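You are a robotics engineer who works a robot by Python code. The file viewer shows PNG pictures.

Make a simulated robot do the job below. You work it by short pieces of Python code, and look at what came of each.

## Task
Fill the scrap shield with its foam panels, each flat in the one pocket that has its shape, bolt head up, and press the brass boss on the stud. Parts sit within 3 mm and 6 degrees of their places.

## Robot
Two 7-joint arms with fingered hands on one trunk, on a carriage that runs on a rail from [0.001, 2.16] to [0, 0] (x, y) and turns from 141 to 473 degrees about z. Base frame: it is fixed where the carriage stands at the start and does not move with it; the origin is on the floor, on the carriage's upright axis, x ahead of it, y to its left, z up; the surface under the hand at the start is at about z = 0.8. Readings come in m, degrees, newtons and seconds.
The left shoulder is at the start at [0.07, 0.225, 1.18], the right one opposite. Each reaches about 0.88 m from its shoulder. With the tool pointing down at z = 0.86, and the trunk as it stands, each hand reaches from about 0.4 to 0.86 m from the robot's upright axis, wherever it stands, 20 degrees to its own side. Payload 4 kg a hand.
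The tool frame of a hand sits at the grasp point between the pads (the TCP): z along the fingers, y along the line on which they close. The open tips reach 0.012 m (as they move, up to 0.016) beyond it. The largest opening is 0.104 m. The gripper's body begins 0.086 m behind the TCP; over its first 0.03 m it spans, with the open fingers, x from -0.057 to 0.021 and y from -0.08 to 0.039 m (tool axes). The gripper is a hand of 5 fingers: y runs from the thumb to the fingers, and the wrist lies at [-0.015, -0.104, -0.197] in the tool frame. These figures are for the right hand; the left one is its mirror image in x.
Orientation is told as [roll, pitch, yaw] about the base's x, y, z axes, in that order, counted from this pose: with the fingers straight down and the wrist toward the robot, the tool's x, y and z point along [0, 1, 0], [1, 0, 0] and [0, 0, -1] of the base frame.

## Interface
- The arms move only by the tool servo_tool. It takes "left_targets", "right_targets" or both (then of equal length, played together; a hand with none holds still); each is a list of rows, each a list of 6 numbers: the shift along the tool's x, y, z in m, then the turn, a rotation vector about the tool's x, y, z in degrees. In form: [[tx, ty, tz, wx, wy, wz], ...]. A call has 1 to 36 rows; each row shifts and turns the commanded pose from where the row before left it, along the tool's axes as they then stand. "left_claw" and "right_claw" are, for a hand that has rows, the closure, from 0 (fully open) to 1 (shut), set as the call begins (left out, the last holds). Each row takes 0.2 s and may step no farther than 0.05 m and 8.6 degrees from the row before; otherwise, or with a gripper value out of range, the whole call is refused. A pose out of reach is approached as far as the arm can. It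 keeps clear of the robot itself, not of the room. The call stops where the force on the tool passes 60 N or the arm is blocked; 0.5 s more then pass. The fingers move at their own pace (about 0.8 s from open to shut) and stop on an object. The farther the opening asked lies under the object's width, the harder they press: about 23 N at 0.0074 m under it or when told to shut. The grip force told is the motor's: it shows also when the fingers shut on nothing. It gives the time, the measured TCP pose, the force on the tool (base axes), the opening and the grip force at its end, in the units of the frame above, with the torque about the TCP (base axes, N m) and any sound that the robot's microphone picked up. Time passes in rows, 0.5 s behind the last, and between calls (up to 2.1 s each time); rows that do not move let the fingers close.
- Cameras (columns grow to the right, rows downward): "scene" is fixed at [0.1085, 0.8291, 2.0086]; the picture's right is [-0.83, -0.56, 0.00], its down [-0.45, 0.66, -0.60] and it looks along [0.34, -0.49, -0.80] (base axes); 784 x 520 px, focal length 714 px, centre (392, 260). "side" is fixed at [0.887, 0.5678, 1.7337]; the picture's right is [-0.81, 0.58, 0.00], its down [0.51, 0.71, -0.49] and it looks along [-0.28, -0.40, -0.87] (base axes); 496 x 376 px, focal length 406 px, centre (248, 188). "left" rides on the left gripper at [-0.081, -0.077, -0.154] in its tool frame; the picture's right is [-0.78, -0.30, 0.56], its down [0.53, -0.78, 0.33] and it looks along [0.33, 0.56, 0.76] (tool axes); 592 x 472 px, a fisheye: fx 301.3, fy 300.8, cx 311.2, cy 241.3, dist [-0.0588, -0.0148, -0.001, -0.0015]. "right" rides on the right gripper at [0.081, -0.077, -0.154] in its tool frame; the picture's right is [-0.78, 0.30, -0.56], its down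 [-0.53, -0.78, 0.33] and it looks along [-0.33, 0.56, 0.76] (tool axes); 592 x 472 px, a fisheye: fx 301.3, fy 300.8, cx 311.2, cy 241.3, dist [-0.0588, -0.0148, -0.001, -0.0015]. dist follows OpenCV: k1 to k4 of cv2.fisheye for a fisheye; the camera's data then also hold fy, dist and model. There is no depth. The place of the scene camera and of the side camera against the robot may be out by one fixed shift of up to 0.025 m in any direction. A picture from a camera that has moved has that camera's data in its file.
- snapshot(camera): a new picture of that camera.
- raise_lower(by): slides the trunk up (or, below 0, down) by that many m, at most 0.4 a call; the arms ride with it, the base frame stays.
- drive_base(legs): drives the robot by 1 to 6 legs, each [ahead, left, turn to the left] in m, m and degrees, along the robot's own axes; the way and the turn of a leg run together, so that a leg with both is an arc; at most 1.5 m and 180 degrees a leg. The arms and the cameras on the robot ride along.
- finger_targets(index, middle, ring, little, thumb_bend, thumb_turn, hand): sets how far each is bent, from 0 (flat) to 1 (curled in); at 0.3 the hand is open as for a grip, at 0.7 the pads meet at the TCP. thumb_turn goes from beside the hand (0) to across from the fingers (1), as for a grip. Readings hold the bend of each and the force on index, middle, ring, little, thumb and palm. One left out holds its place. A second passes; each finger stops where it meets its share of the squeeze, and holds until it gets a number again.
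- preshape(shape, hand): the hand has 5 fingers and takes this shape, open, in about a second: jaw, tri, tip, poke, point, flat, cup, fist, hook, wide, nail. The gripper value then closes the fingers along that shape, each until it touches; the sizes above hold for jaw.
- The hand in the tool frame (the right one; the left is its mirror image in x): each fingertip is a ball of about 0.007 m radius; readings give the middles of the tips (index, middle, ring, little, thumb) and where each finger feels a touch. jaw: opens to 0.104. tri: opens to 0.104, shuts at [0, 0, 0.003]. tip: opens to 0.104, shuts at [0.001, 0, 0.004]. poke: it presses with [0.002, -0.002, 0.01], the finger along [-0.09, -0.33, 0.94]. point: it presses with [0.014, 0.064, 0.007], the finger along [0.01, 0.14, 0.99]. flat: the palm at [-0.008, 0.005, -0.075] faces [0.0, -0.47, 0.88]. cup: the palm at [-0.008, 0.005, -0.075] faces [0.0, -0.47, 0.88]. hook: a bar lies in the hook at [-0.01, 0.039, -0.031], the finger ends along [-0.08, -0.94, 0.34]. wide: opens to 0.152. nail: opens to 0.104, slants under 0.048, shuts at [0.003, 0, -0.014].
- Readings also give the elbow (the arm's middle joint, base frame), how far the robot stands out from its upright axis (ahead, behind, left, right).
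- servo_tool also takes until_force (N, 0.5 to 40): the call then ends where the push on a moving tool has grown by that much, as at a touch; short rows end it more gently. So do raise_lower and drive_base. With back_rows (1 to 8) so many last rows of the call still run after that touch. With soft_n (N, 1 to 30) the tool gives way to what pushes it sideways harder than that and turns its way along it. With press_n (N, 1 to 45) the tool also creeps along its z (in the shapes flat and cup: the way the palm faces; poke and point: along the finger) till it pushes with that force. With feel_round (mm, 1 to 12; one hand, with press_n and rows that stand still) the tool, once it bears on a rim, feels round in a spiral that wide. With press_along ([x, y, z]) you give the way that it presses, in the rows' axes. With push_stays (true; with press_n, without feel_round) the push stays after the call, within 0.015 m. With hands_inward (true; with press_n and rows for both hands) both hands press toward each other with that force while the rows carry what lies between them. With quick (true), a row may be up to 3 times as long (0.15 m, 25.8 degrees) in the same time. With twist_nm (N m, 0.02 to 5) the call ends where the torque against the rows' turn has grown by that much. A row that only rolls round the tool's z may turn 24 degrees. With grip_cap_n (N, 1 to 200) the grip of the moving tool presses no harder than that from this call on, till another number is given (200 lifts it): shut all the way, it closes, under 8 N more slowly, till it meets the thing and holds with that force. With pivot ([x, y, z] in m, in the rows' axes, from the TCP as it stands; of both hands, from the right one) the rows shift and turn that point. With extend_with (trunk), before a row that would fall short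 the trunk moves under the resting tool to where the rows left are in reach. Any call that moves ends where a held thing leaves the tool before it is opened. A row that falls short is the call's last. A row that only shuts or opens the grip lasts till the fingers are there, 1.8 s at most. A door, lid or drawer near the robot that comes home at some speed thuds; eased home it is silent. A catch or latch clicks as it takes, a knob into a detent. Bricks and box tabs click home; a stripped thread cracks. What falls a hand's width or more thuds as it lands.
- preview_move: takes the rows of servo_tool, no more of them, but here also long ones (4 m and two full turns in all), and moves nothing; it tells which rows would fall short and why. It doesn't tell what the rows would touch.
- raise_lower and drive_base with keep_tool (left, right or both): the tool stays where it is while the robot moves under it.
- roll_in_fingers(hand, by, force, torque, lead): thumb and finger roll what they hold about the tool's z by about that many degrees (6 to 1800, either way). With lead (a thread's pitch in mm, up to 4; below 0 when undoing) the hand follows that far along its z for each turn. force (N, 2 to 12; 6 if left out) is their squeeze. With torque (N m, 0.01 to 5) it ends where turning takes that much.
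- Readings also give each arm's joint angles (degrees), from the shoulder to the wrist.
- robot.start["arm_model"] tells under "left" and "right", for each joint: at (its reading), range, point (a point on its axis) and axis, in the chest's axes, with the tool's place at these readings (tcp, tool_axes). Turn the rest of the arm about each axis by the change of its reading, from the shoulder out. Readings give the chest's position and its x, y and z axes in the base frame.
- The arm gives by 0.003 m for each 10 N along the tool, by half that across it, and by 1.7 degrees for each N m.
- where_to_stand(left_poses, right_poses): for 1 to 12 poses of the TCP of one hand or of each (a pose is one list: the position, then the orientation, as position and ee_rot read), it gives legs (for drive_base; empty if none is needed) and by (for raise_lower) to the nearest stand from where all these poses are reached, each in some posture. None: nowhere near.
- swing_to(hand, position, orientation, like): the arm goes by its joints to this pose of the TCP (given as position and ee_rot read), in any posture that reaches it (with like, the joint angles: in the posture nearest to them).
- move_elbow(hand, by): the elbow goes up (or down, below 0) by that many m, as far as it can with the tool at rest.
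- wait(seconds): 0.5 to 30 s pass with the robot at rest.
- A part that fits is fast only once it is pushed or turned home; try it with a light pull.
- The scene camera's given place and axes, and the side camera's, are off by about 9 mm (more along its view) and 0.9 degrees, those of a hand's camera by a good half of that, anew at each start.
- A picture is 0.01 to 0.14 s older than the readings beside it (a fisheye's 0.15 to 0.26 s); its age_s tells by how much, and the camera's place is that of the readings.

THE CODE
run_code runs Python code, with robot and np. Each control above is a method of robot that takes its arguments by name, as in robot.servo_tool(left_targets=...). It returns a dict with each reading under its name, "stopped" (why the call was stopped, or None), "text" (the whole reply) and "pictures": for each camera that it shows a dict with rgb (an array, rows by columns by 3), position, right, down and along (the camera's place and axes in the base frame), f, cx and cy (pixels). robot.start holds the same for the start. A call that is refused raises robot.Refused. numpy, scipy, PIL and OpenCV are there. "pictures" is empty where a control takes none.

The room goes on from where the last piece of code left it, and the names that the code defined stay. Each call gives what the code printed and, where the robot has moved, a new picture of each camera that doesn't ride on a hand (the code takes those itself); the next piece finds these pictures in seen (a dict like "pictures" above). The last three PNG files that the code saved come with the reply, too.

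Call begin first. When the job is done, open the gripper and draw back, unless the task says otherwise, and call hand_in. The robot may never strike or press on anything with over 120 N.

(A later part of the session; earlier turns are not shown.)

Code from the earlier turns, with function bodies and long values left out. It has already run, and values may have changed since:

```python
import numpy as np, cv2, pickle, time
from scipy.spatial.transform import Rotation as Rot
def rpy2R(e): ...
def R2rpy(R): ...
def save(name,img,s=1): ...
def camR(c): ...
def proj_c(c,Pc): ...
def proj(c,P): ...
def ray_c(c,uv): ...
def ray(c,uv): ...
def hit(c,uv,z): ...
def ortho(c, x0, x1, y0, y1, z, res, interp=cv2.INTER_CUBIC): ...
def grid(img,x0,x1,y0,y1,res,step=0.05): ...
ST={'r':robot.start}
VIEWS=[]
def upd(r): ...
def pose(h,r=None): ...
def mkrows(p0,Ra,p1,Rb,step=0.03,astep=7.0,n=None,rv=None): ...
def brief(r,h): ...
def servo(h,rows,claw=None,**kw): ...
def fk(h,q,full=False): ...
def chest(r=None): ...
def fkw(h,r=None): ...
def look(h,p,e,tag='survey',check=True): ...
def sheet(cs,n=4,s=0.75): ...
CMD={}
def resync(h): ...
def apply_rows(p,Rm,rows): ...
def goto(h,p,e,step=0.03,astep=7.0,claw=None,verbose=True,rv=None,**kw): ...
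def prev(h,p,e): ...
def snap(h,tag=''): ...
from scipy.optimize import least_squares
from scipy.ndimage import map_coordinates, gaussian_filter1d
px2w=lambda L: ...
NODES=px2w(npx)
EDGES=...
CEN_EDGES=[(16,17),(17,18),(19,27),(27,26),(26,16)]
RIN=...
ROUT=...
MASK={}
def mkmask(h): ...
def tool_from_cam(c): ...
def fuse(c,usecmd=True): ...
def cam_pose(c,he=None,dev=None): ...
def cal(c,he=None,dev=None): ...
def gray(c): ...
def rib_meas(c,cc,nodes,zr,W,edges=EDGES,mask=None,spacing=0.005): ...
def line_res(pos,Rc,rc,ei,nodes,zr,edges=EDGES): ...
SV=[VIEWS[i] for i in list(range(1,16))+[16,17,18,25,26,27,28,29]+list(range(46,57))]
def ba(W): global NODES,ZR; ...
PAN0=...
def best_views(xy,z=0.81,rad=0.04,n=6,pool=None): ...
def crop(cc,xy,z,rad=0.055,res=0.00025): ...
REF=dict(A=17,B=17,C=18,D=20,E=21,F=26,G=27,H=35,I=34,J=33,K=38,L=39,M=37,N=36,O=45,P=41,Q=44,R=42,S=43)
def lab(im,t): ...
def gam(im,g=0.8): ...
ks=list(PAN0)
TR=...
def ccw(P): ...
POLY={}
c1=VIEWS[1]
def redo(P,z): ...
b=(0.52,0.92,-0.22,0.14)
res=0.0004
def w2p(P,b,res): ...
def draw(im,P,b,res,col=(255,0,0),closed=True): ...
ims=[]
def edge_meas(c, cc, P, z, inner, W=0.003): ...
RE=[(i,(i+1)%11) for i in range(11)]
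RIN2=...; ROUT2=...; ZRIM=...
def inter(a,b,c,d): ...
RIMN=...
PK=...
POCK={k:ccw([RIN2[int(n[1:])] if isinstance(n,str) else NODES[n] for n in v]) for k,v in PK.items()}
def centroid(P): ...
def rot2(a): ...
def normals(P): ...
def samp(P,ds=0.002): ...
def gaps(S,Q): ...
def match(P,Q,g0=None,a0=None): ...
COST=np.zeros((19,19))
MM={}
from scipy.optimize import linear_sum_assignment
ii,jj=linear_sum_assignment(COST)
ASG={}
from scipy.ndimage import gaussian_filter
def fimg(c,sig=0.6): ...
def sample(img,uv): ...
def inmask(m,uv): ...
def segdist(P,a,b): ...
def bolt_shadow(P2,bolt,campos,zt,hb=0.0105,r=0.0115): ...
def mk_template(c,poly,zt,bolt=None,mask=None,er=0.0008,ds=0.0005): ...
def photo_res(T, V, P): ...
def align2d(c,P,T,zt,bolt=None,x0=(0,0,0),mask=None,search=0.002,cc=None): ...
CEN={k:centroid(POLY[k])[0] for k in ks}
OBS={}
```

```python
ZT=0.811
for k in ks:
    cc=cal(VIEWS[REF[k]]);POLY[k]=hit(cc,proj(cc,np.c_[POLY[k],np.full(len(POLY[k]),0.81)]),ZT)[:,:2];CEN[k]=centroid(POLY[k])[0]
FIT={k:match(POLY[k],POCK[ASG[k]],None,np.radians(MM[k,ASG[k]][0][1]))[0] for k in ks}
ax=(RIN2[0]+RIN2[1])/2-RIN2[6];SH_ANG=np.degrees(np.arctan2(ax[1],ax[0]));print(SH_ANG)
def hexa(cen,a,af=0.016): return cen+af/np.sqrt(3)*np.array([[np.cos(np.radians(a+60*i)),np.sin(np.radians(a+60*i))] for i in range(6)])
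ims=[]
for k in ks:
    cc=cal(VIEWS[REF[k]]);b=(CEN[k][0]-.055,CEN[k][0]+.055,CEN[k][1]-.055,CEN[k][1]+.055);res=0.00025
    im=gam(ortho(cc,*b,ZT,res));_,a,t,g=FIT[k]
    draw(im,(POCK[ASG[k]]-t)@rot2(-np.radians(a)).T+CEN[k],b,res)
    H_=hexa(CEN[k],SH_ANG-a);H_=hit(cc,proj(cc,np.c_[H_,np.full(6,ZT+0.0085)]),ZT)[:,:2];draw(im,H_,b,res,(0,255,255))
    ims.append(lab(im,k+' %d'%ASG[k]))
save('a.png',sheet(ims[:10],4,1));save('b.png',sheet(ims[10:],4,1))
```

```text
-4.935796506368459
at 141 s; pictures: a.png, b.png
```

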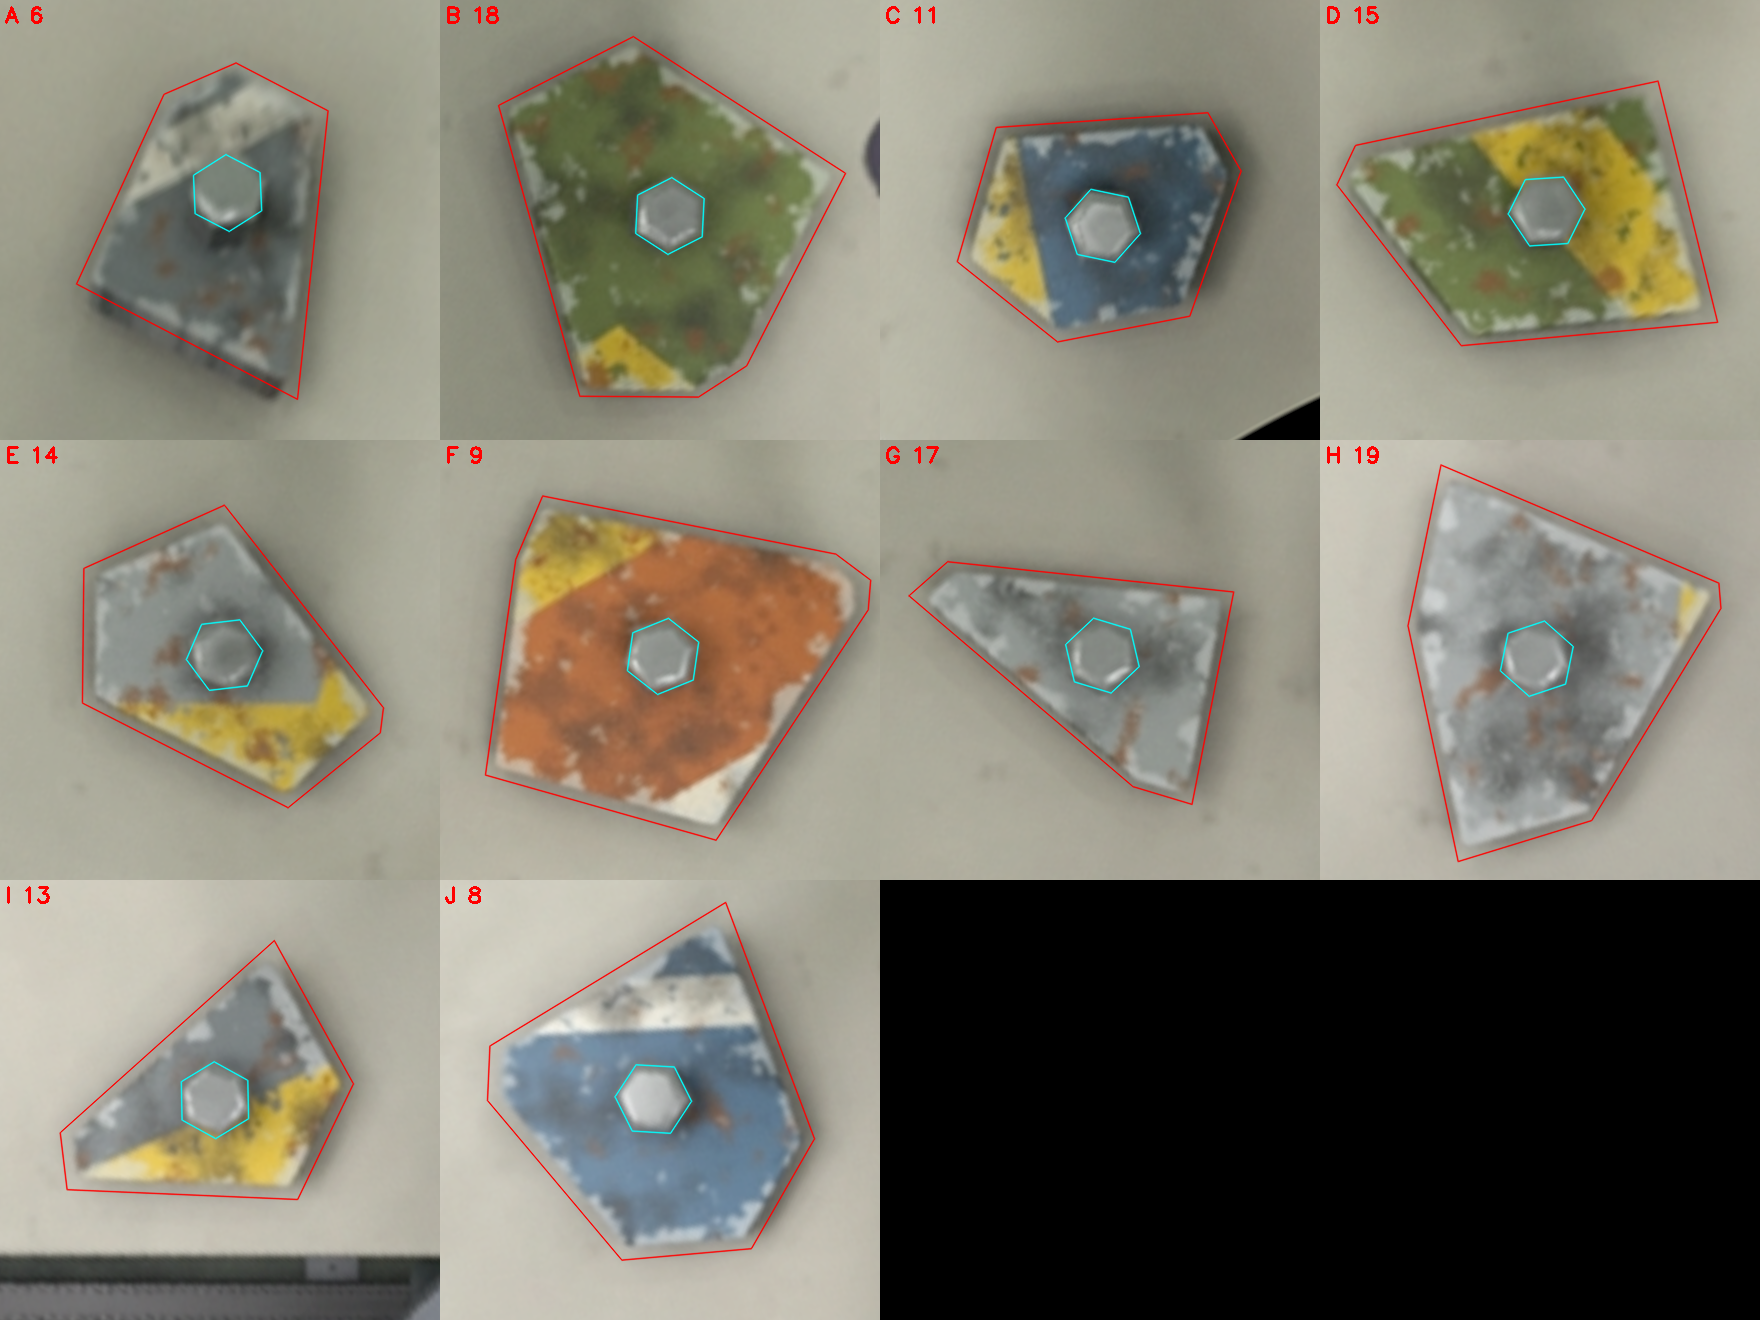

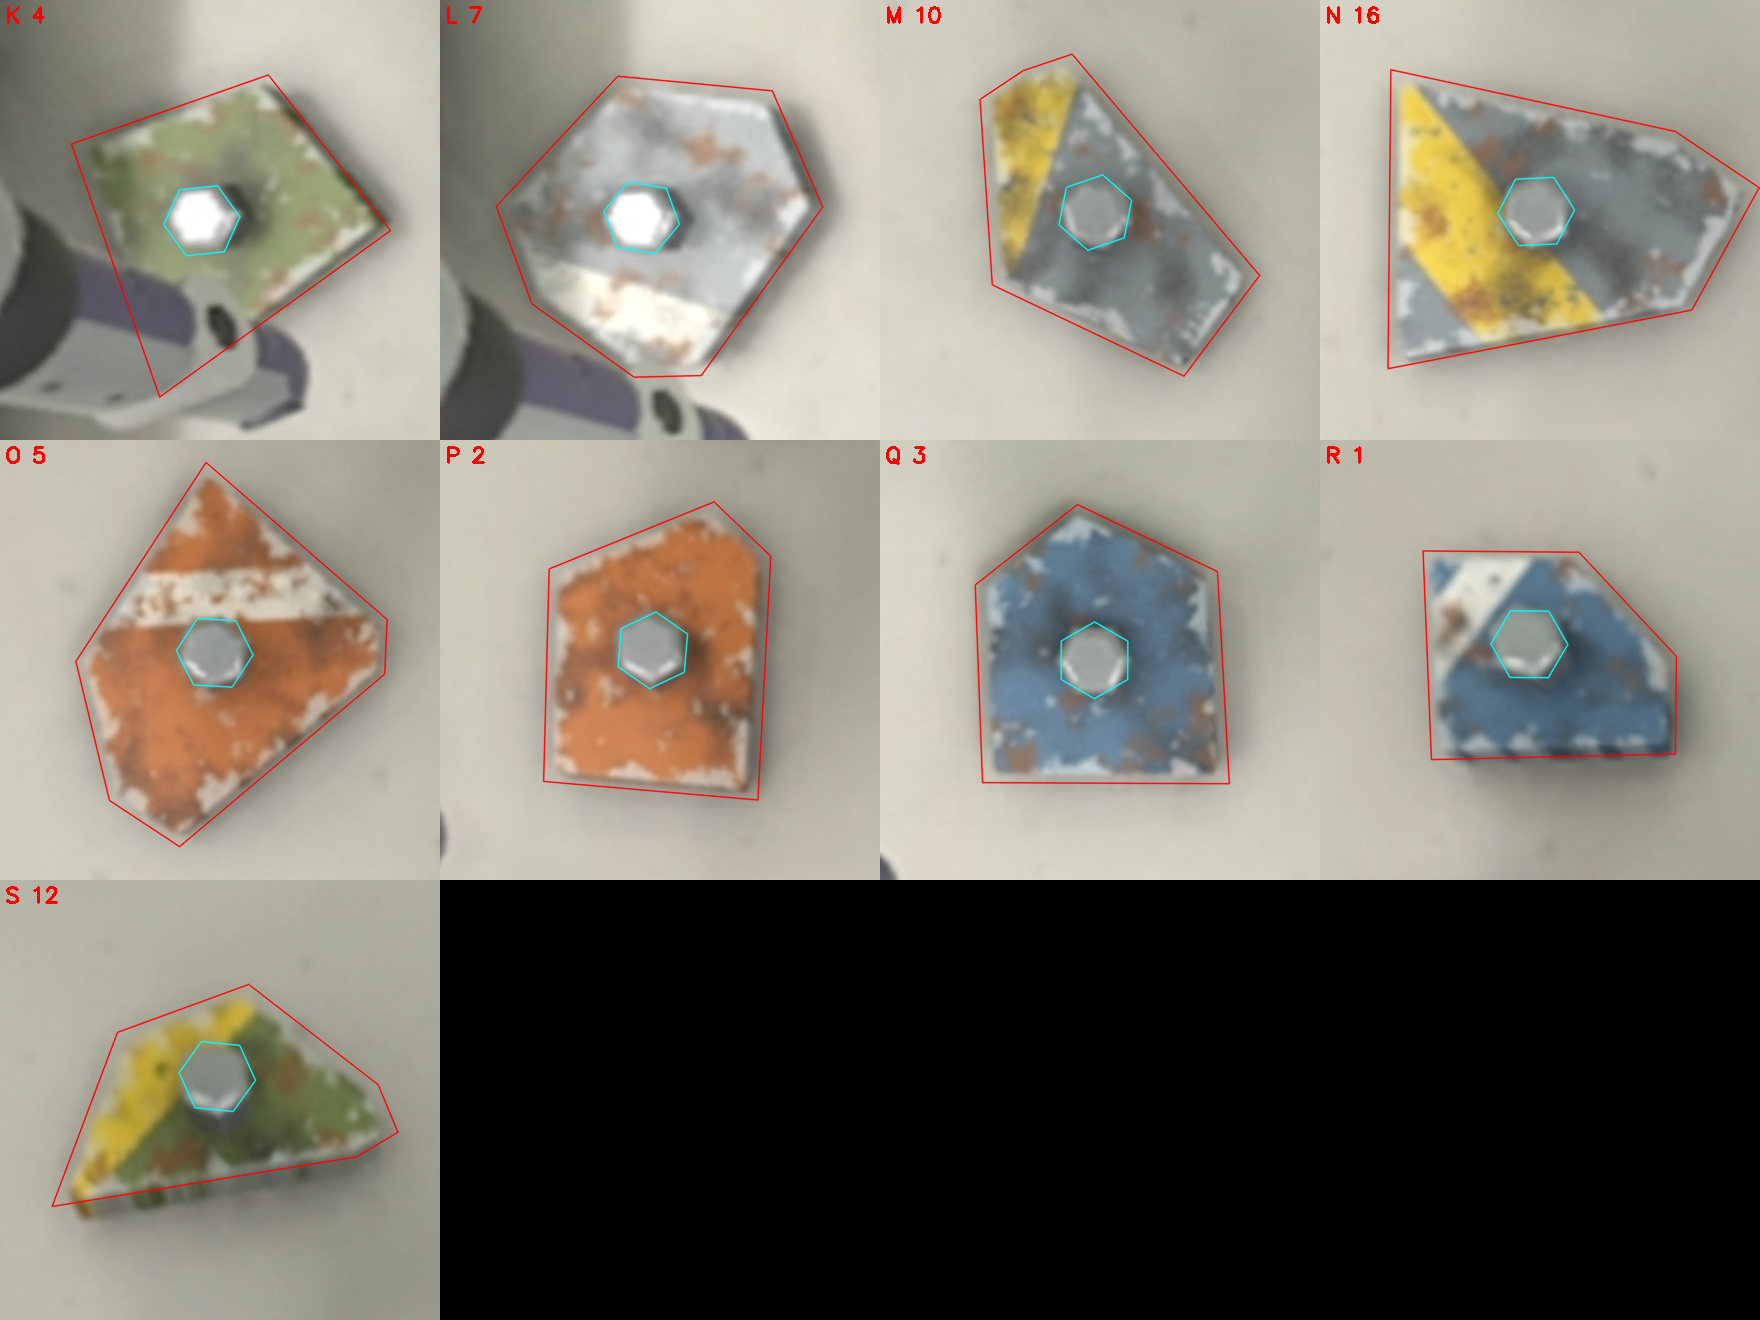

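```python
def hexfit(c,cen,zb,cc=None):
    cc=cc or cal(c);img=fimg(c)
    def score(x,af=0.0156):
        a=np.radians(x[2]+30+60*np.arange(6));n=np.c_[np.cos(a),np.sin(a)];u=np.c_[-n[:,1],n[:,0]]
        t=np.linspace(-0.0038,0.0038,7)
        P=(cen+x[:2]+n[:,None]*af/2+u[:,None]*t[None,:,None]);N=np.repeat(n[:,None],7,1)
        v=[sample(img,proj(cc,np.c_[(P+N*d).reshape(-1,2),np.full(42,zb)])) for d in(-0.0006,0.0006)]
        return np.sqrt(np.linalg.norm(v[0]-v[1],axis=1)).mean()
    best=max(([dx,dy,a] for dx in(-.001,0,.001) for dy in(-.001,0,.001) for a in range(0,60,5)),key=lambda x:score(np.array(x)))
    from scipy.optimize import minimize
    s=minimize(lambda y:-score(y*[1e-3,1e-3,5]),np.array(best)/[1e-3,1e-3,5],method='Nelder-Mead',options=dict(initial_simplex=np.array(best)/[1e-3,1e-3,5]+np.r_[np.zeros((1,3)),np.eye(3)*0.5],xatol=0.02,fatol=1e-3))
    x=s.x*[1e-3,1e-3,5];return cen+x[:2],x[2]%60,-s.fun
HEX={};ims=[]
for k in ks:
    o=[]
    for i,y,e,fr in OBS[k][:3]:
        q,a,sc=hexfit(VIEWS[i],CEN[k],ZT+0.0085);o.append((i,round(a,1),(1000*(q-CEN[k])).round(1),round(sc,1)))
    q,a,sc=hexfit(VIEWS[REF[k]],CEN[k],ZT+0.0085);HEX[k]=a
    print(k,round(a,1),o)
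    b=(CEN[k][0]-.015,CEN[k][0]+.015,CEN[k][1]-.015,CEN[k][1]+.015);res=0.0001
    im=gam(ortho(cal(VIEWS[REF[k]]),*b,ZT+0.0085,res));draw(im,hexa(q,a,0.019),b,res,(0,255,255));ims.append(lab(im,k))
save('a.png',sheet(ims,5,1))
def inset(P,g):
    n,d,_=normals(P);d=d-g
    return np.array([np.linalg.solve(np.array([n[i-1],n[i]]),[d[i-1],d[i]]) for i in range(len(P))])
def isrim(Q):
    m=(Q+np.roll(Q,-1,0))/2;return np.abs(gaps(m,ccw(RIN2)))<0.0003
def match2(k,x0,grib=None,grim=None):
    Q=POCK[ASG[k]];n,d,_=normals(Q);ir=isrim(Q);S=samp(POLY[k])-CEN[k]
    def f(x):
        g=np.where(ir,x[4] if grim is None else grim,x[3] if grib is None else grib)
        return np.r_[(d-g-(S@rot2(x[0]).T+x[1:3])@n.T).min(1)*1000,(x[3]-0.003)*10,(x[4]-0.002)*10]
    s=least_squares(f,[np.radians(x0[1]),*x0[2],0.003,0.002],x_scale=[0.03,1e-3,1e-3,1e-3,1e-3]);return s.x,np.sqrt(np.mean(s.fun**2))
for k in ks:
    x,e=match2(k,FIT[k]);print(k,'ang %.1f'%np.degrees(x[0]),x[1:3].round(4),'rib %.2f rim %.2f rms %.2f'%(x[3]*1000,x[4]*1000,e))
```

```text
A 42.4 [(25, np.float64(39.1), array([0.2, 0.4]), np.float64(6.7)), (17, np.float64(42.4), array([ 0.7, -0.1]), np.float64(5.8)), (16, np.float64(37.6), array([0.4, 0.2]), np.float64(5.7))]
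B 58.2 [(17, np.float64(58.2), array([ 0.6, -0.1]), np.float64(7.1)), (16, np.float64(58.5), array([0.7, 0.2]), np.float64(7.0)), (18, np.float64(57.4), array([ 0.7, -0.1]), np.float64(7.0))]
C 23.2 [(19, np.float64(21.2), array([ 0.6, -0.5]), np.float64(7.4)), (18, np.float64(23.2), array([ 0.1, -0.1]), np.float64(7.7)), (23, np.float64(22.4), array([ 0.1, -0.7]), np.float64(7.3))]
D 30.8 [(20, np.float64(30.8), array([ 0.7, -0.1]), np.float64(6.7)), (19, np.float64(32.0), array([1.3, 0. ]), np.float64(6.4)), (22, np.float64(30.6), array([1.3, 0.3]), np.float64(6.3))]
E 8.6 [(21, np.float64(8.6), array([ 0.6, -0.3]), np.float64(5.2)), (20, np.float64(16.0), array([-0.8,  1.7]), np.float64(6.8)), (30, np.float64(20.7), array([-0. ,  0.6]), np.float64(4.4))]
F 43.7 [(26, np.float64(43.7), array([0.6, 0.4]), np.float64(7.2)), (23, np.float64(42.5), array([-0.3,  0.2]), np.float64(7.3)), (22, np.float64(41.9), array([0.5, 0.5]), np.float64(7.3))]
G 3.4 [(27, np.float64(3.4), array([ 0.9, -0.1]), np.float64(5.5)), (28, np.float64(59.8), array([ 0.3, -0. ]), np.float64(4.4)), (26, np.float64(5.7), array([ 1.1, -0.5]), np.float64(6.0))]
H 8.4 [(35, np.float64(8.4), array([0.8, 0.4]), np.float64(5.8)), (30, np.float64(10.4), array([ 0.4, -1. ]), np.float64(6.2)), (31, np.float64(9.7), array([ 0.2, -0.8]), np.float64(6.0))]
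I 11.7 [(34, np.float64(11.7), array([-0.3, -0.3]), np.float64(5.9)), (35, np.float64(15.5), array([-0.1, -0.4]), np.float64(7.3)), (31, np.float64(21.7), array([-1. , -1.1]), np.float64(6.4))]
J 27.9 [(33, np.float64(27.9), array([ 0.5, -0.2]), np.float64(6.7)), (35, np.float64(28.0), array([0.9, 1.1]), np.float64(5.6))]
K 25.4 [(39, np.float64(34.6), array([ 0.9, -1. ]), np.float64(7.8)), (36, np.float64(29.4), array([1. , 1.1]), np.float64(6.6)), (31, np.float64(19.4), array([ 1.7, -1. ]), np.float64(4.3))]
L 27.2 [(39, np.float64(27.2), array([ 0.8, -0.2]), np.float64(7.3)), (38, np.float64(25.2), array([0.6, 0.6]), np.float64(5.6)), (45, np.float64(25.1), array([ 0.5, -0.3]), np.float64(6.1))]
M 15.4 [(37, np.float64(15.4), array([-0.1, -0.3]), np.float64(6.2)), (38, np.float64(14.8), array([-0.2, -0.3]), np.float64(6.0)), (39, np.float64(18.5), array([-0.4, -1. ]), np.float64(7.2))]
N 51.5 [(36, np.float64(51.5), array([0.1, 0.2]), np.float64(6.9)), (37, np.float64(51.8), array([-0.2, -0.3]), np.float64(7.0)), (34, np.float64(51.0), array([ 0.7, -0.1]), np.float64(6.7))]
O 48.6 [(45, np.float64(48.6), array([0.6, 0.2]), np.float64(7.5)), (41, np.float64(51.8), array([0.7, 0.1]), np.float64(6.8)), (42, np.float64(48.0), array([-0.2,  0.1]), np.float64(7.1))]
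P 0.8 [(41, np.float64(0.8), array([0.9, 0.7]), np.float64(7.4)), (42, np.float64(59.2), array([1. , 0.4]), np.float64(7.3)), (40, np.float64(4.3), array([1.2, 0.6]), np.float64(6.8))]
Q 32.1 [(44, np.float64(32.1), array([0. , 0.2]), np.float64(8.1)), (43, np.float64(31.2), array([0.4, 0.4]), np.float64(8.1)), (46, np.float64(31.0), array([ 0.8, -0.4]), np.float64(7.7))]
R 18.1 [(42, np.float64(18.1), array([0.7, 0.7]), np.float64(6.9)), (41, np.float64(15.0), array([0.9, 0.5]), np.float64(6.5)), (40, np.float64(21.0), array([1.7, 0.7]), np.float64(5.5))]
S 8.3 [(44, np.float64(5.4), array([-0.8,  0.7]), np.float64(7.5)), (43, np.float64(8.3), array([-0.5,  0.7]), np.float64(6.6)), (42, np.float64(7.9), array([-0.7, -0.1]), np.float64(7.6))]
A ang -67.4 [0.8064 0.085 ] rib 3.43 rim 1.35 rms 0.28
B ang 178.0 [ 5.969e-01 -4.000e-04] rib 2.83 rim 0.71 rms 0.39
C ang 36.9 [0.7271 0.038 ] rib 2.93 rim 2.00 rms 0.18
D ang -98.6 [ 0.6856 -0.059 ] rib 3.63 rim 2.00 rms 0.47
E ang -41.5 [ 0.6815 -0.0045] rib 3.33 rim 2.00 rms 0.57
F ang -177.2 [ 0.7575 -0.1281] rib 3.18 rim 0.67 rms 0.29
G ang -18.2 [0.6288 0.058 ] rib 3.22 rim 0.48 rms 0.20
H ang 126.6 [ 0.6171 -0.0647] rib 2.96 rim 2.69 rms 0.41
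I ang 114.0 [0.6687 0.0432] rib 3.00 rim 2.00 rms 0.13
J ang -151.6 [ 0.7933 -0.0664] rib 3.32 rim 2.00 rms 0.47
K ang 139.2 [ 0.8528 -0.0888] rib 2.21 rim 2.07 rms 0.70
L ang -24.9 [0.7975 0.0102] rib 2.86 rim 2.00 rms 0.31
M ang 66.1 [0.7613 0.0771] rib 3.02 rim 1.92 rms 0.29
N ang -97.4 [ 0.6849 -0.1176] rib 3.57 rim 0.76 rms 0.20
O ang -151.7 [ 0.8305 -0.1424] rib 2.39 rim 2.11 rms 0.28
P ang 180.0 [0.858  0.0324] rib 2.82 rim 2.21 rms 0.19
Q ang 175.1 [ 0.8554 -0.0264] rib 3.04 rim 1.41 rms 0.17
R ang 85.5 [0.8625 0.0842] rib 3.50 rim -0.12 rms 0.28
S ang -89.3 [0.7042 0.0895] rib 3.20 rim 3.20 rms 0.51
at 141 s; pictures: a.png
```

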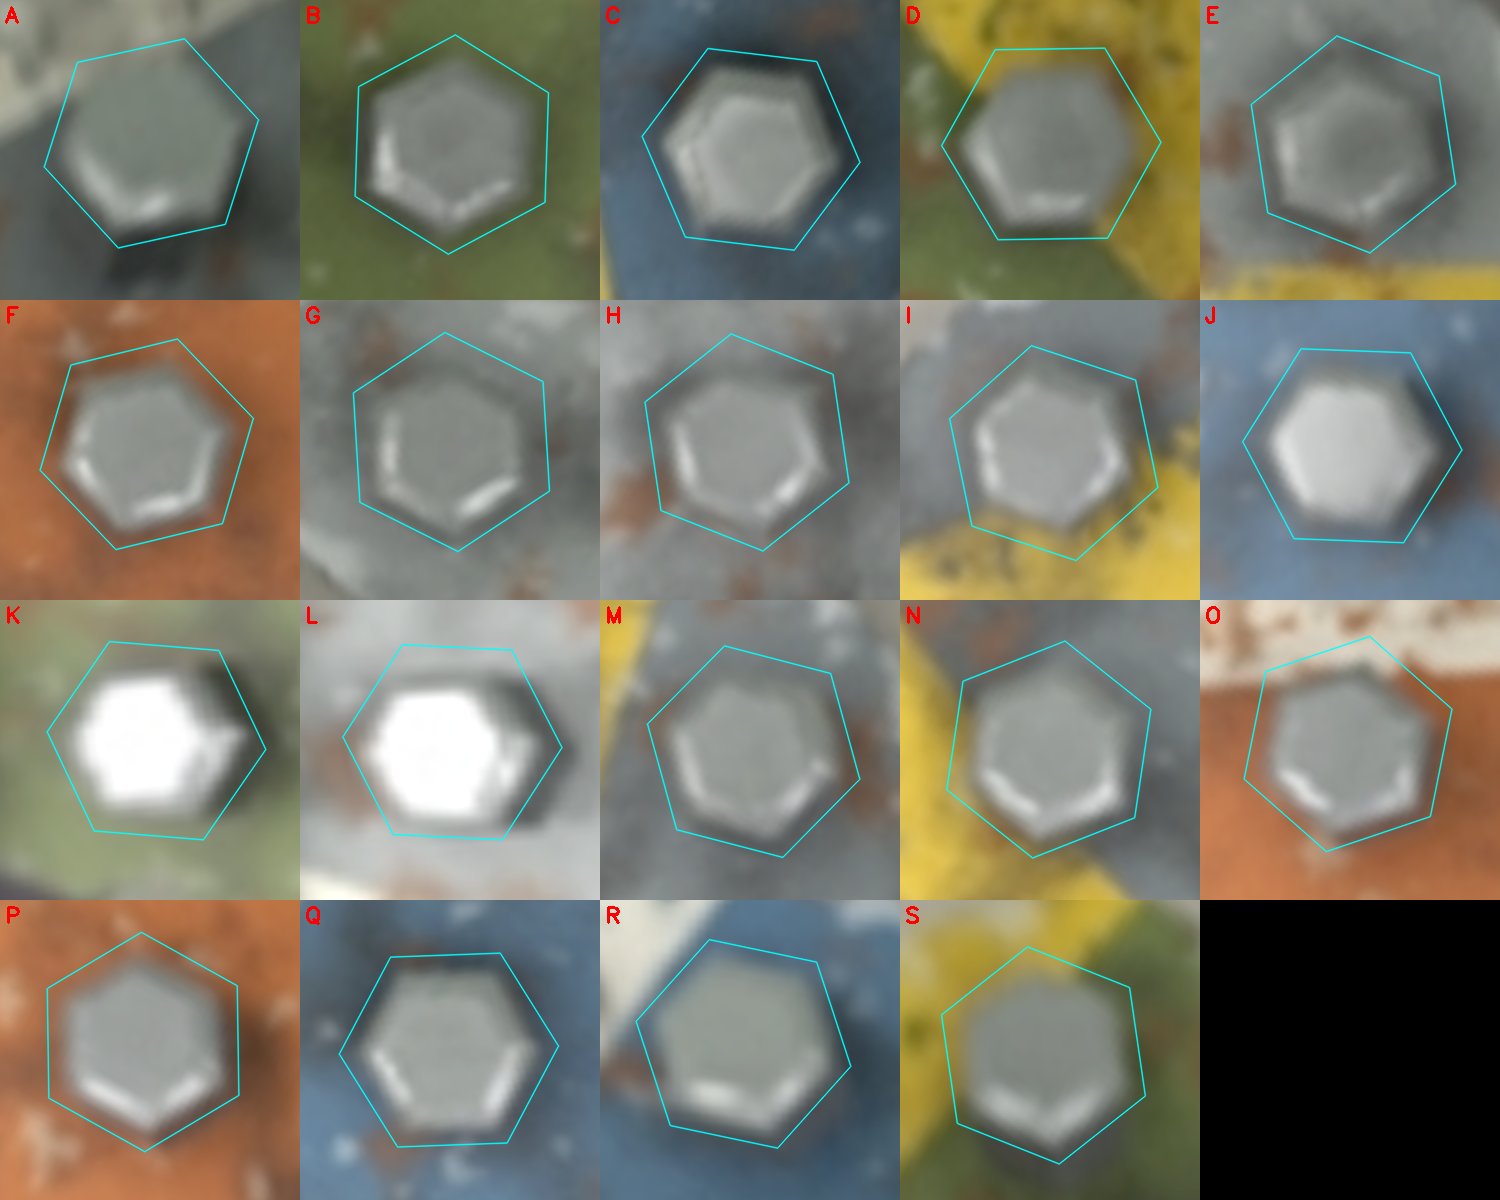

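```python
HEX.update(A=40,E=10,K=29,L=26,I=13,R=17,S=7)
PLACE={}
for k in ks:
    x,e=match2(k,FIT[k],0.0031,0.0016);PLACE[k]=(x[1:3],np.degrees(x[0]))
goto('left',[0.52,0.33,0.99],[0,0,0])
ims=[]
for sh in('tip','nail'):
    upd(robot.preshape(shape=sh,hand='right'))
    for cl in(0.70,0.85):
        r=servo('right',[[0]*6]*5,claw=cl);print(sh,cl,r['right_opening'],r['right_bend'],r['right_fingertips'])
        c=snap('right','shape');ims.append(c['rgb'][150:400,200:450])
save('a.png',sheet(ims,2,3))
```

```text
left t=146.1 pos [0.5206 0.3309 0.9908] rot [-0.2, 0.0, -0.1] F [0.2, 0.9, 0.5] open 0.0975 grip 0.1 stopped None
tip 0.7 0.0309 [0.57, 0.93, 0.95, 0.96, 0.58, 1.0] [[0.0008, 0.0237, 0.0041], [-0.0089, -0.0041, -0.0471], [-0.0247, -0.0076, -0.0553], [-0.0361, -0.0082, -0.0611], [0.0004, -0.0227, 0.0033]]
tip 0.85 0.0132 [0.63, 0.93, 0.95, 0.96, 0.64, 1.0] [[0.0012, 0.0136, 0.0049], [-0.0089, -0.0041, -0.0471], [-0.0247, -0.0076, -0.0553], [-0.0369, -0.0089, -0.0616], [0.0003, -0.015, 0.0026]]
nail 0.7 0.0308 [0.7, 0.93, 0.95, 0.96, 0.5, 1.0] [[0.0024, 0.0223, -0.0138], [-0.0089, -0.0041, -0.0471], [-0.0248, -0.0073, -0.0559], [-0.0356, -0.0078, -0.0616], [0.0017, -0.023, -0.015]]
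nail 0.85 0.0146 [0.73, 0.93, 0.95, 0.96, 0.5, 1.0] [[0.0032, 0.0144, -0.0132], [-0.0089, -0.0041, -0.0471], [-0.0248, -0.0073, -0.0559], [-0.0368, -0.0081, -0.0613], [0.0011, -0.0157, -0.0152]]
at 159 s; pictures: scene, side, a.png
```

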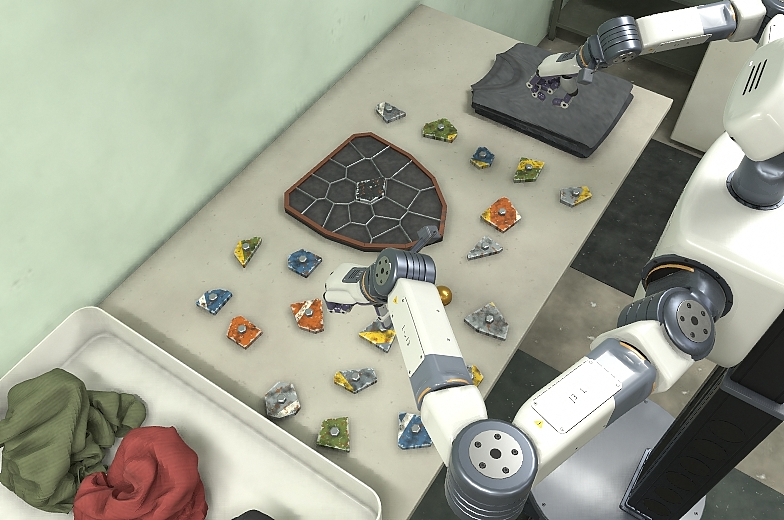

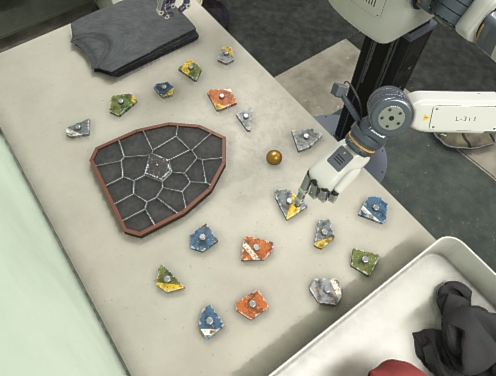

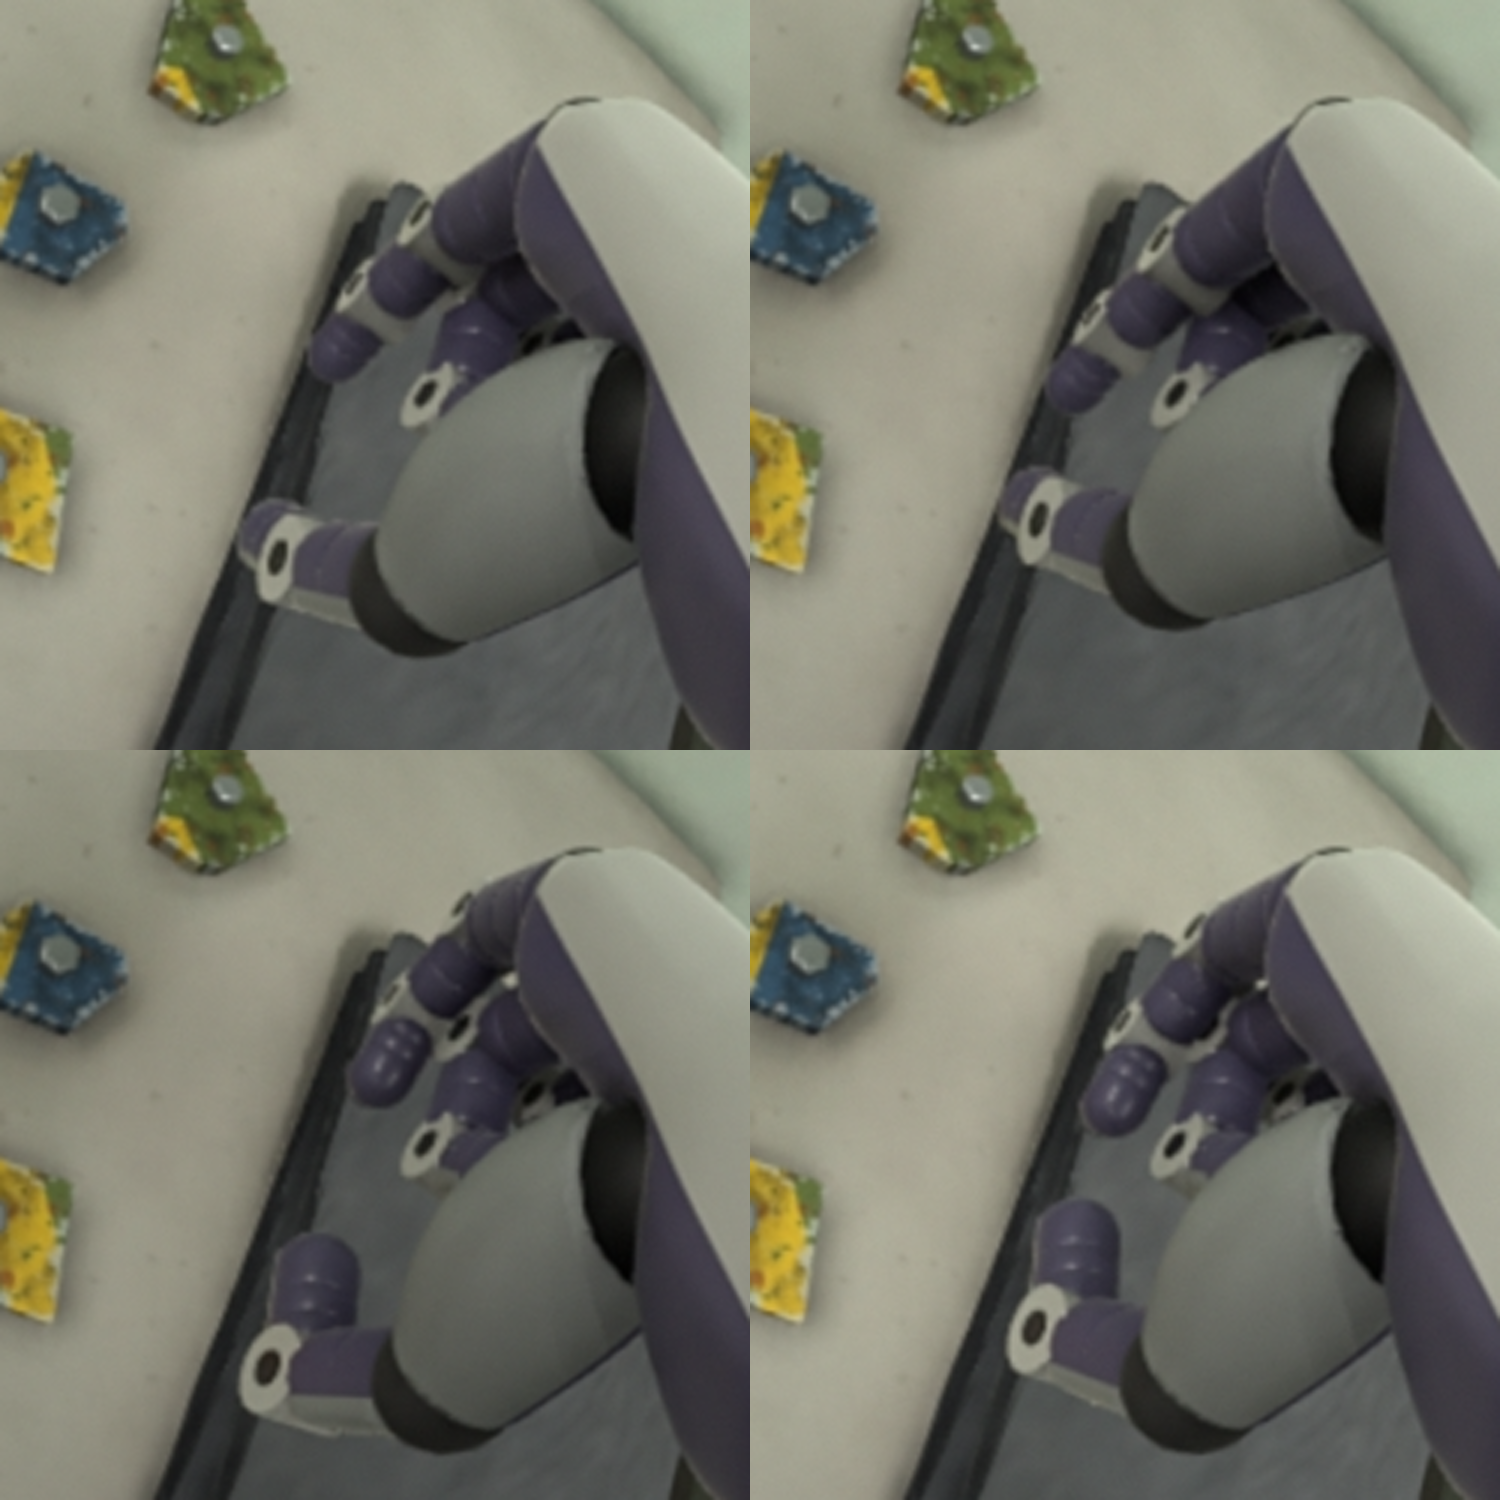

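```python
lib5=r'''
def capmask(h):
    m=np.zeros((472,592),np.uint8)
    caps=[((311.7,268.3),12,(360,217),19),((308,279),12,(360,217),19),((340,283),12,(373,250),17),((290,327),12,(295,338),15),((293,317),12,(296,328),15),((296,338),15,(327,343),19),((296,328),15,(327,333),19),((350,330),39,(387,300),42)]
    for a,ra,b,rb in caps:
        for t in np.linspace(0,1,20):
            p=np.array(a)*(1-t)+np.array(b)*t
            if h=='left': p=np.array([622.4-p[0],p[1]])+LOFF
            cv2.circle(m,(int(round(p[0])),int(round(p[1]))),int(round(ra*(1-t)+rb*t))+2,1,-1)
    base=MASK[h].copy()
    X=np.arange(592)[None,:]+np.zeros((472,1));Y=np.arange(472)[:,None]+np.zeros((1,592))
    if h=='right': base[(X<372)&(X>230)&(Y>180)&(Y<430)]=True
    else: base[(X>250)&(X<392)&(Y>180)&(Y<430)]=True
    return base&(m==0)
def shot(h,tag='',wait=True):
    if wait: upd(robot.wait(seconds=0.5))
    c=snap(h,tag); c['fp'],c['fR']=fuse(c,usecmd=False); c['dev']=np.zeros(6); return c
def Rz3(a): return Rot.from_euler('z',a,degrees=True).as_matrix()
def align6(c,k,p0,Rp0,sd,mask,search=0.0,cc=None,its=12):
    # world pose of panel k (origin: top face at the bolt); sd: prior sd of (x,y,z,rx,ry,rz)
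    cc=cc or cal(c);img=fimg(c);P,T=TPL[k];P3=np.c_[P,np.zeros(len(P))]
    sd=np.array(sd,float);hs=np.array([1e-4,1e-4,1e-4,0.004,0.004,0.004])
    def W(y,P3): return P3@(Rot.from_rotvec(y[3:]).as_matrix()@Rp0).T+p0+y[:3]
    def sel(y):
        Pw=W(y,P3);ok=inmask(mask,proj(cc,Pw))
        return ok&~bolt_shadow(Pw[:,:2],(p0+y[:3])[:2],cc['position'],p0[2]+y[2])
    y=np.zeros(6);ok=sel(y)
    if ok.sum()<500: return None
    def f(y,st=1):
        idx=np.flatnonzero(ok)[::st];return photo_res(T[idx],sample(img,proj(cc,W(y,P3[idx]))),P[idx])
    if search>0:
        g=np.arange(-search,search+1e-9,0.001)
        y=min((np.array([a,b,0,0,0,np.radians(t)]) for a in g for b in g for t in(-6,-3,0,3,6)),key=lambda y:np.mean(np.log1p((f(y,7)/10)**2)))
    for it in range(its):
        if it in(0,3): ok=sel(y)
        r0=f(y);J=np.stack([(f(y+np.eye(6)[i]*hs[i])-f(y-np.eye(6)[i]*hs[i]))/(2*hs[i]) for i in range(6)],1)
        w=1/(1+(r0/8)**2)/(5.0**2*20)
        Hh=J.T@(J*w[:,None])+np.diag(1/sd**2);dy=-np.linalg.solve(Hh,J.T@(w*r0)+y/sd**2);y=y+dy
        if it>3 and np.abs(dy/hs).max()<0.1:break
    r0=f(y);Rp=Rot.from_rotvec(y[3:]).as_matrix()@Rp0
    return dict(p=p0+y[:3],R=Rp,y=y,err=float(np.sqrt(np.mean(r0**2))),frac=float(ok.mean()),sd=np.sqrt(np.diag(np.linalg.inv(Hh))))
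def ypr(Rp):
    n=Rp[:,2];return np.degrees(np.arctan2(Rp[1,0],Rp[0,0])),np.degrees(-n[1]),np.degrees(n[0])
def overlay(c,k,p,Rp,s=4,half=75,extra=(),cc=None):
    cc=cc or cal(c);u=proj(cc,p);x0=int(np.clip(u[0]-half,0,592-2*half));y0=int(np.clip(u[1]-half,0,472-2*half))
    im=gam(cv2.resize(c['rgb'][y0:y0+2*half,x0:x0+2*half],None,fx=s,fy=s,interpolation=cv2.INTER_CUBIC))
    def dr(P3,col):
        Q=np.concatenate([np.linspace(a,b,6) for a,b in zip(P3,np.roll(P3,-1,0))])
        uv=(proj(cc,Q)-[x0,y0]+0.5)*s-0.5;cv2.polylines(im,[np.round(uv*16).astype(np.int32)],True,col,1,cv2.LINE_AA,4)
    if k: dr(np.c_[SHAPE[k],np.zeros(len(SHAPE[k]))]@Rp.T+p,(255,0,0))
    for P3 in extra: dr(P3,(0,255,0))
    return im
def wrap(a): return (a+180)%360-180
TIPC={'right':np.array([0.0007,0,0.004]),'left':np.array([-0.0007,0,0.004])}
def tcp_for(h,xy,z,yaw):
    Rm=rpy2R([0,0,yaw]);o=Rm@TIPC[h];return np.array([xy[0]-o[0],xy[1]-o[1],z])
FLAT=[0.01,0.01,0.0003,0.002,0.002,0.3]
def locate(c,k,mask=None,search=0.003):
    xy,th=STATE[k]
    return align6(c,k,np.r_[xy,ZT],Rz3(th),FLAT,GM[c['hand']] if mask is None else mask,search)
'''
open('lib5.py','w').write(lib5);LOFF=np.array([-4,1.]);exec(lib5)
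GM={h:capmask(h) for h in('left','right')}
TPL={};SHAPE={};STATE={}
for k in ks:
    P,T=mk_template(VIEWS[REF[k]],POLY[k],ZT,CEN[k],er=0.0);TPL[k]=(P-CEN[k],T);SHAPE[k]=POLY[k]-CEN[k];STATE[k]=(CEN[k].copy(),0.0)
upd(robot.preshape(shape='tip',hand='right'))
h='right';k='G';yaw=wrap(HEX[k]+30-60);print(yaw)
goto(h,tcp_for(h,CEN[k],0.89,yaw),[0,0,yaw],claw=0.70)
goto(h,tcp_for(h,CEN[k],0.836,yaw),[0,0,yaw],step=0.015)
c=shot(h,'pre');a=locate(c,k);print(a,ypr(a['R']));print(c['fp'],CMD[h][0],ST['r']['right_fingertips'])
save('a.png',np.hstack([overlay(c,k,a['p'],a['R']),overlay(dict(c,rgb=(c['rgb']*(0.5+0.5*GM[h][...,None])).astype(np.uint8)),k,a['p'],a['R'])]))
```

```text
-26.594752884356865
right t=165.0 pos [ 0.4524 -0.033   0.8877] rot [0.0, -0.4, -26.6] F [0.9, 0.0, -0.3] open 0.0305 grip 0.0 stopped None
right t=166.3 pos [ 0.4544 -0.0317  0.8336] rot [0.1, -0.3, -26.5] F [-0.3, 0.6, -0.4] open 0.0305 grip 0.0 stopped None
{'p': array([ 0.45282206, -0.0314399 ,  0.81133284]), 'R': array([[ 9.99999526e-01,  4.70036197e-04, -8.52470851e-04],
       [-4.69275086e-04,  9.99999491e-01,  8.92810047e-04],
       [ 8.52890071e-04, -8.92409581e-04,  9.99999238e-01]]), 'y': array([ 9.58940676e-05,  1.33064354e-03,  3.32844537e-04, -8.92610074e-04,
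       -8.52680709e-04, -4.69655778e-04]), 'err': 3.057340718335356, 'frac': 0.5034857780256553, 'sd': array([8.05315536e-05, 1.18099284e-04, 2.19988743e-04, 1.84885710e-03,
       1.95221652e-03, 2.56579188e-03])} (np.float64(-0.026887492604425686), np.float64(-0.05115424762421798), np.float64(-0.04884298193142776))
[ 0.45449667 -0.03115891  0.83414515] [ 0.45241279 -0.03339648  0.836     ] [[0.0006, 0.0227, 0.0037], [-0.0089, -0.0041, -0.0471], [-0.0255, -0.0067, -0.0562], [-0.0356, -0.0082, -0.0616], [-0.0004, -0.0242, 0.0026]]
at 168 s; pictures: scene, side, a.png
```

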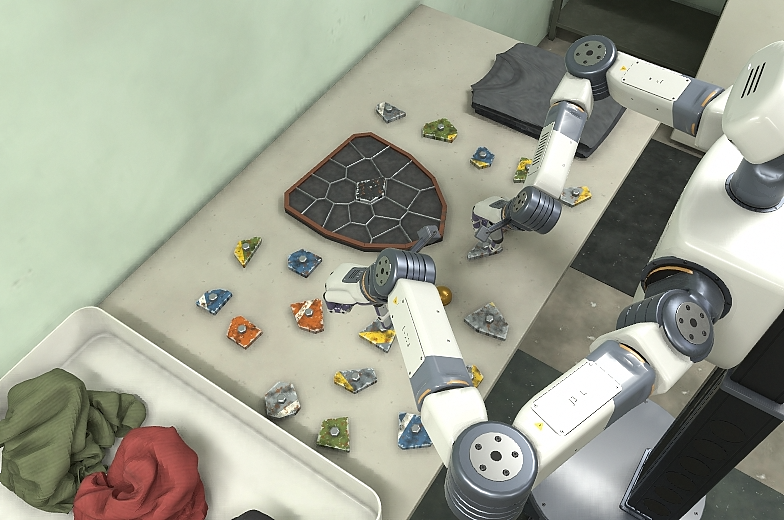

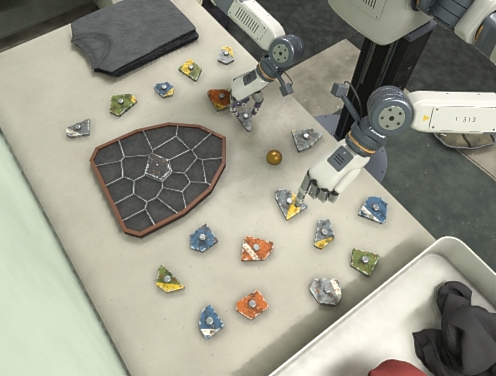

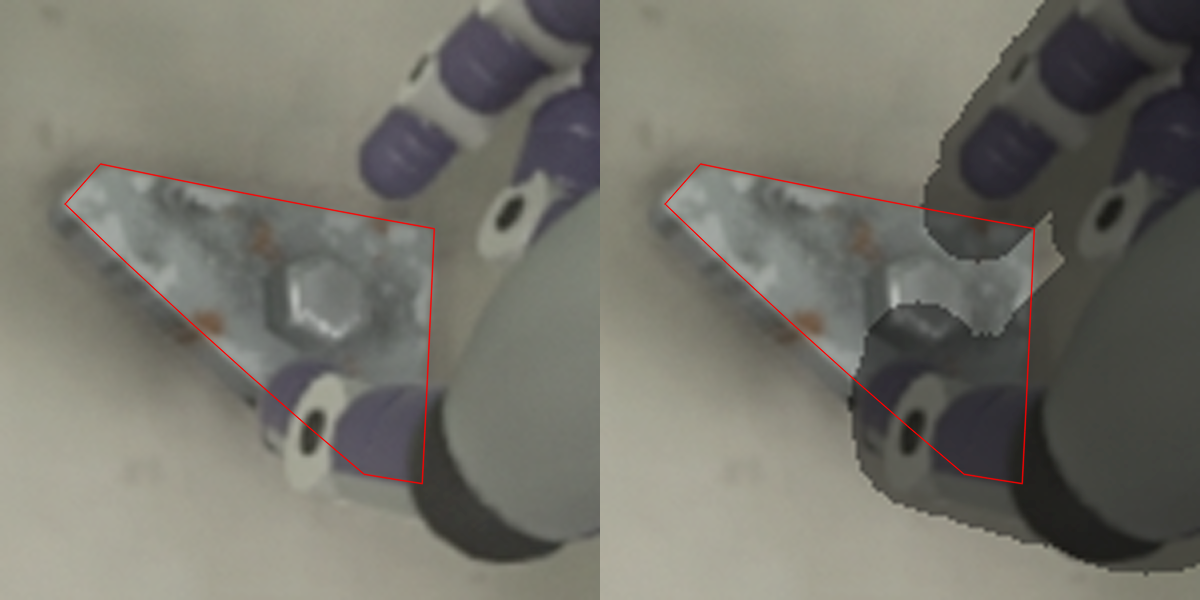

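```python
def sync(c): CMD[c['hand']]=(c['fp'].copy(),c['fR'].copy())
sync(c)
goto(h,tcp_for(h,a['p'][:2],0.827,yaw),[0,0,yaw],step=0.01)
c=shot(h,'pre');a=locate(c,k);sync(c);print('bolt in tool',(c['fR'].T@(a['p']-c['fp'])*1000).round(2),c['fp'])
im1=overlay(c,k,a['p'],a['R'])
r=goto(h,tcp_for(h,a['p'][:2],0.817,yaw),[0,0,yaw],step=0.0015,until_force=2.0)
print(r['text'])
c=shot(h,'touch');a=locate(c,k);sync(c);print('bolt in tool',(c['fR'].T@(a['p']-c['fp'])*1000).round(2),c['fp'],ST['r']['right_ft_force'],ST['r']['right_finger forces'])
save('a.png',np.hstack([im1,overlay(c,k,a['p'],a['R'])]))
```

```text
right t=170.1 pos [ 0.4517 -0.033   0.8265] rot [0.2, -0.3, -26.6] F [0.0, 0.1, 0.6] open 0.0305 grip 0.0 stopped None
bolt in tool [ 0.97 -0.47 15.85] [ 0.45234853 -0.03278881  0.82714954]
right t=174.5 pos [ 0.4514 -0.0324  0.8216] rot [0.0, 0.4, -26.5] F [-0.9, 0.0, 1.8] open 0.0304 grip 0.1 stopped stopped in row 7 (right hand): the force on the tool changed by as much as was asked; the commanded pose now lies on the row's line, as far along as the tool got
time: 174.5
left_position: [0.5202, 0.3308, 0.9898]
left_ee_rot: [-0.2, 0.0, 0.0]
left_ft_force: [0.5, 0.0, 0.6]
left_torque: [-0.02, 0.02, 0.01]
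left_opening: 0.0975
left_grip_force: 0.1
left_shape: tip
left_bend: [0.31, 0.93, 0.95, 0.96, 0.3, 0.97]
left_finger forces: [0.1, 0.1, 0.0, 0.0, 0.0, 0.0]
left_fingertips: [[-0.0002, 0.0586, 0.0025], [0.0088, -0.0036, -0.0467], [0.0251, -0.0066, -0.0555], [0.036, -0.0087, -0.0615], [-0.0004, -0.0599, 0.002]]
left_joint angles: [118.8, 74.5, -120.7, 119.7, 66.5, -58.4, 52.5]
left_elbow: [0.1677, 0.5465, 1.2199]
right_position: [0.4514, -0.0324, 0.8216]
right_ee_rot: [0.0, 0.4, -26.5]
right_ft_force: [-0.9, 0.0, 1.8]
right_torque: [-0.02, -0.02, 0.01]
right_opening: 0.0304
right_grip_force: 0.1
right_shape: tip
right_bend: [0.57, 0.93, 0.95, 0.96, 0.59, 1.0]
right_finger forces: [1.2, 0.1, 0.0, 0.0, 0.0, 0.1]
right_fingertips: [[0.0006, 0.0227, 0.0037], [-0.0089, -0.0041, -0.0471], [-0.0255, -0.0067, -0.0562], [-0.0356, -0.0082, -0.0616], [-0.0004, -0.0242, 0.0026]]
right_touch: [[-0.0009, 0.0214, 0.0096], -, -, -, -]
right_joint angles: [81.4, 16.1, -110.8, 113.9, -135.6, 96.8, -48.7]
right_elbow: [0.397, -0.3015, 1.1203]
right joints allow a turn about the tool's z of: [260.0, -100.0]
trunk travel left (down, up): [-0.672, 0.268]
robot x, y, heading: [-0.0007, 0.0005, 0.1]
stands out: [0.587, 0.228, 2.38, 0.367]
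chest position: [0.0005, 0.0007, 1.177]
chest axes: [[1.0, 0.0, 0.0001], [0.0, 1.0, 0.0], [-0.0001, 0.0, 1.0]]
stopped in row 7 (right hand): the force on the tool changed by as much as was asked; the commanded pose now lies on the row's line, as far along as the tool got
bolt in tool [ 0.68  0.5  10.37] [ 0.45139268 -0.03258033  0.82161581] [-0.4, 0.9, 2.0] [1.1, 0.1, 0.1, 0.1, 0.0, 0.0]
at 176 s; pictures: scene, side, a.png
```

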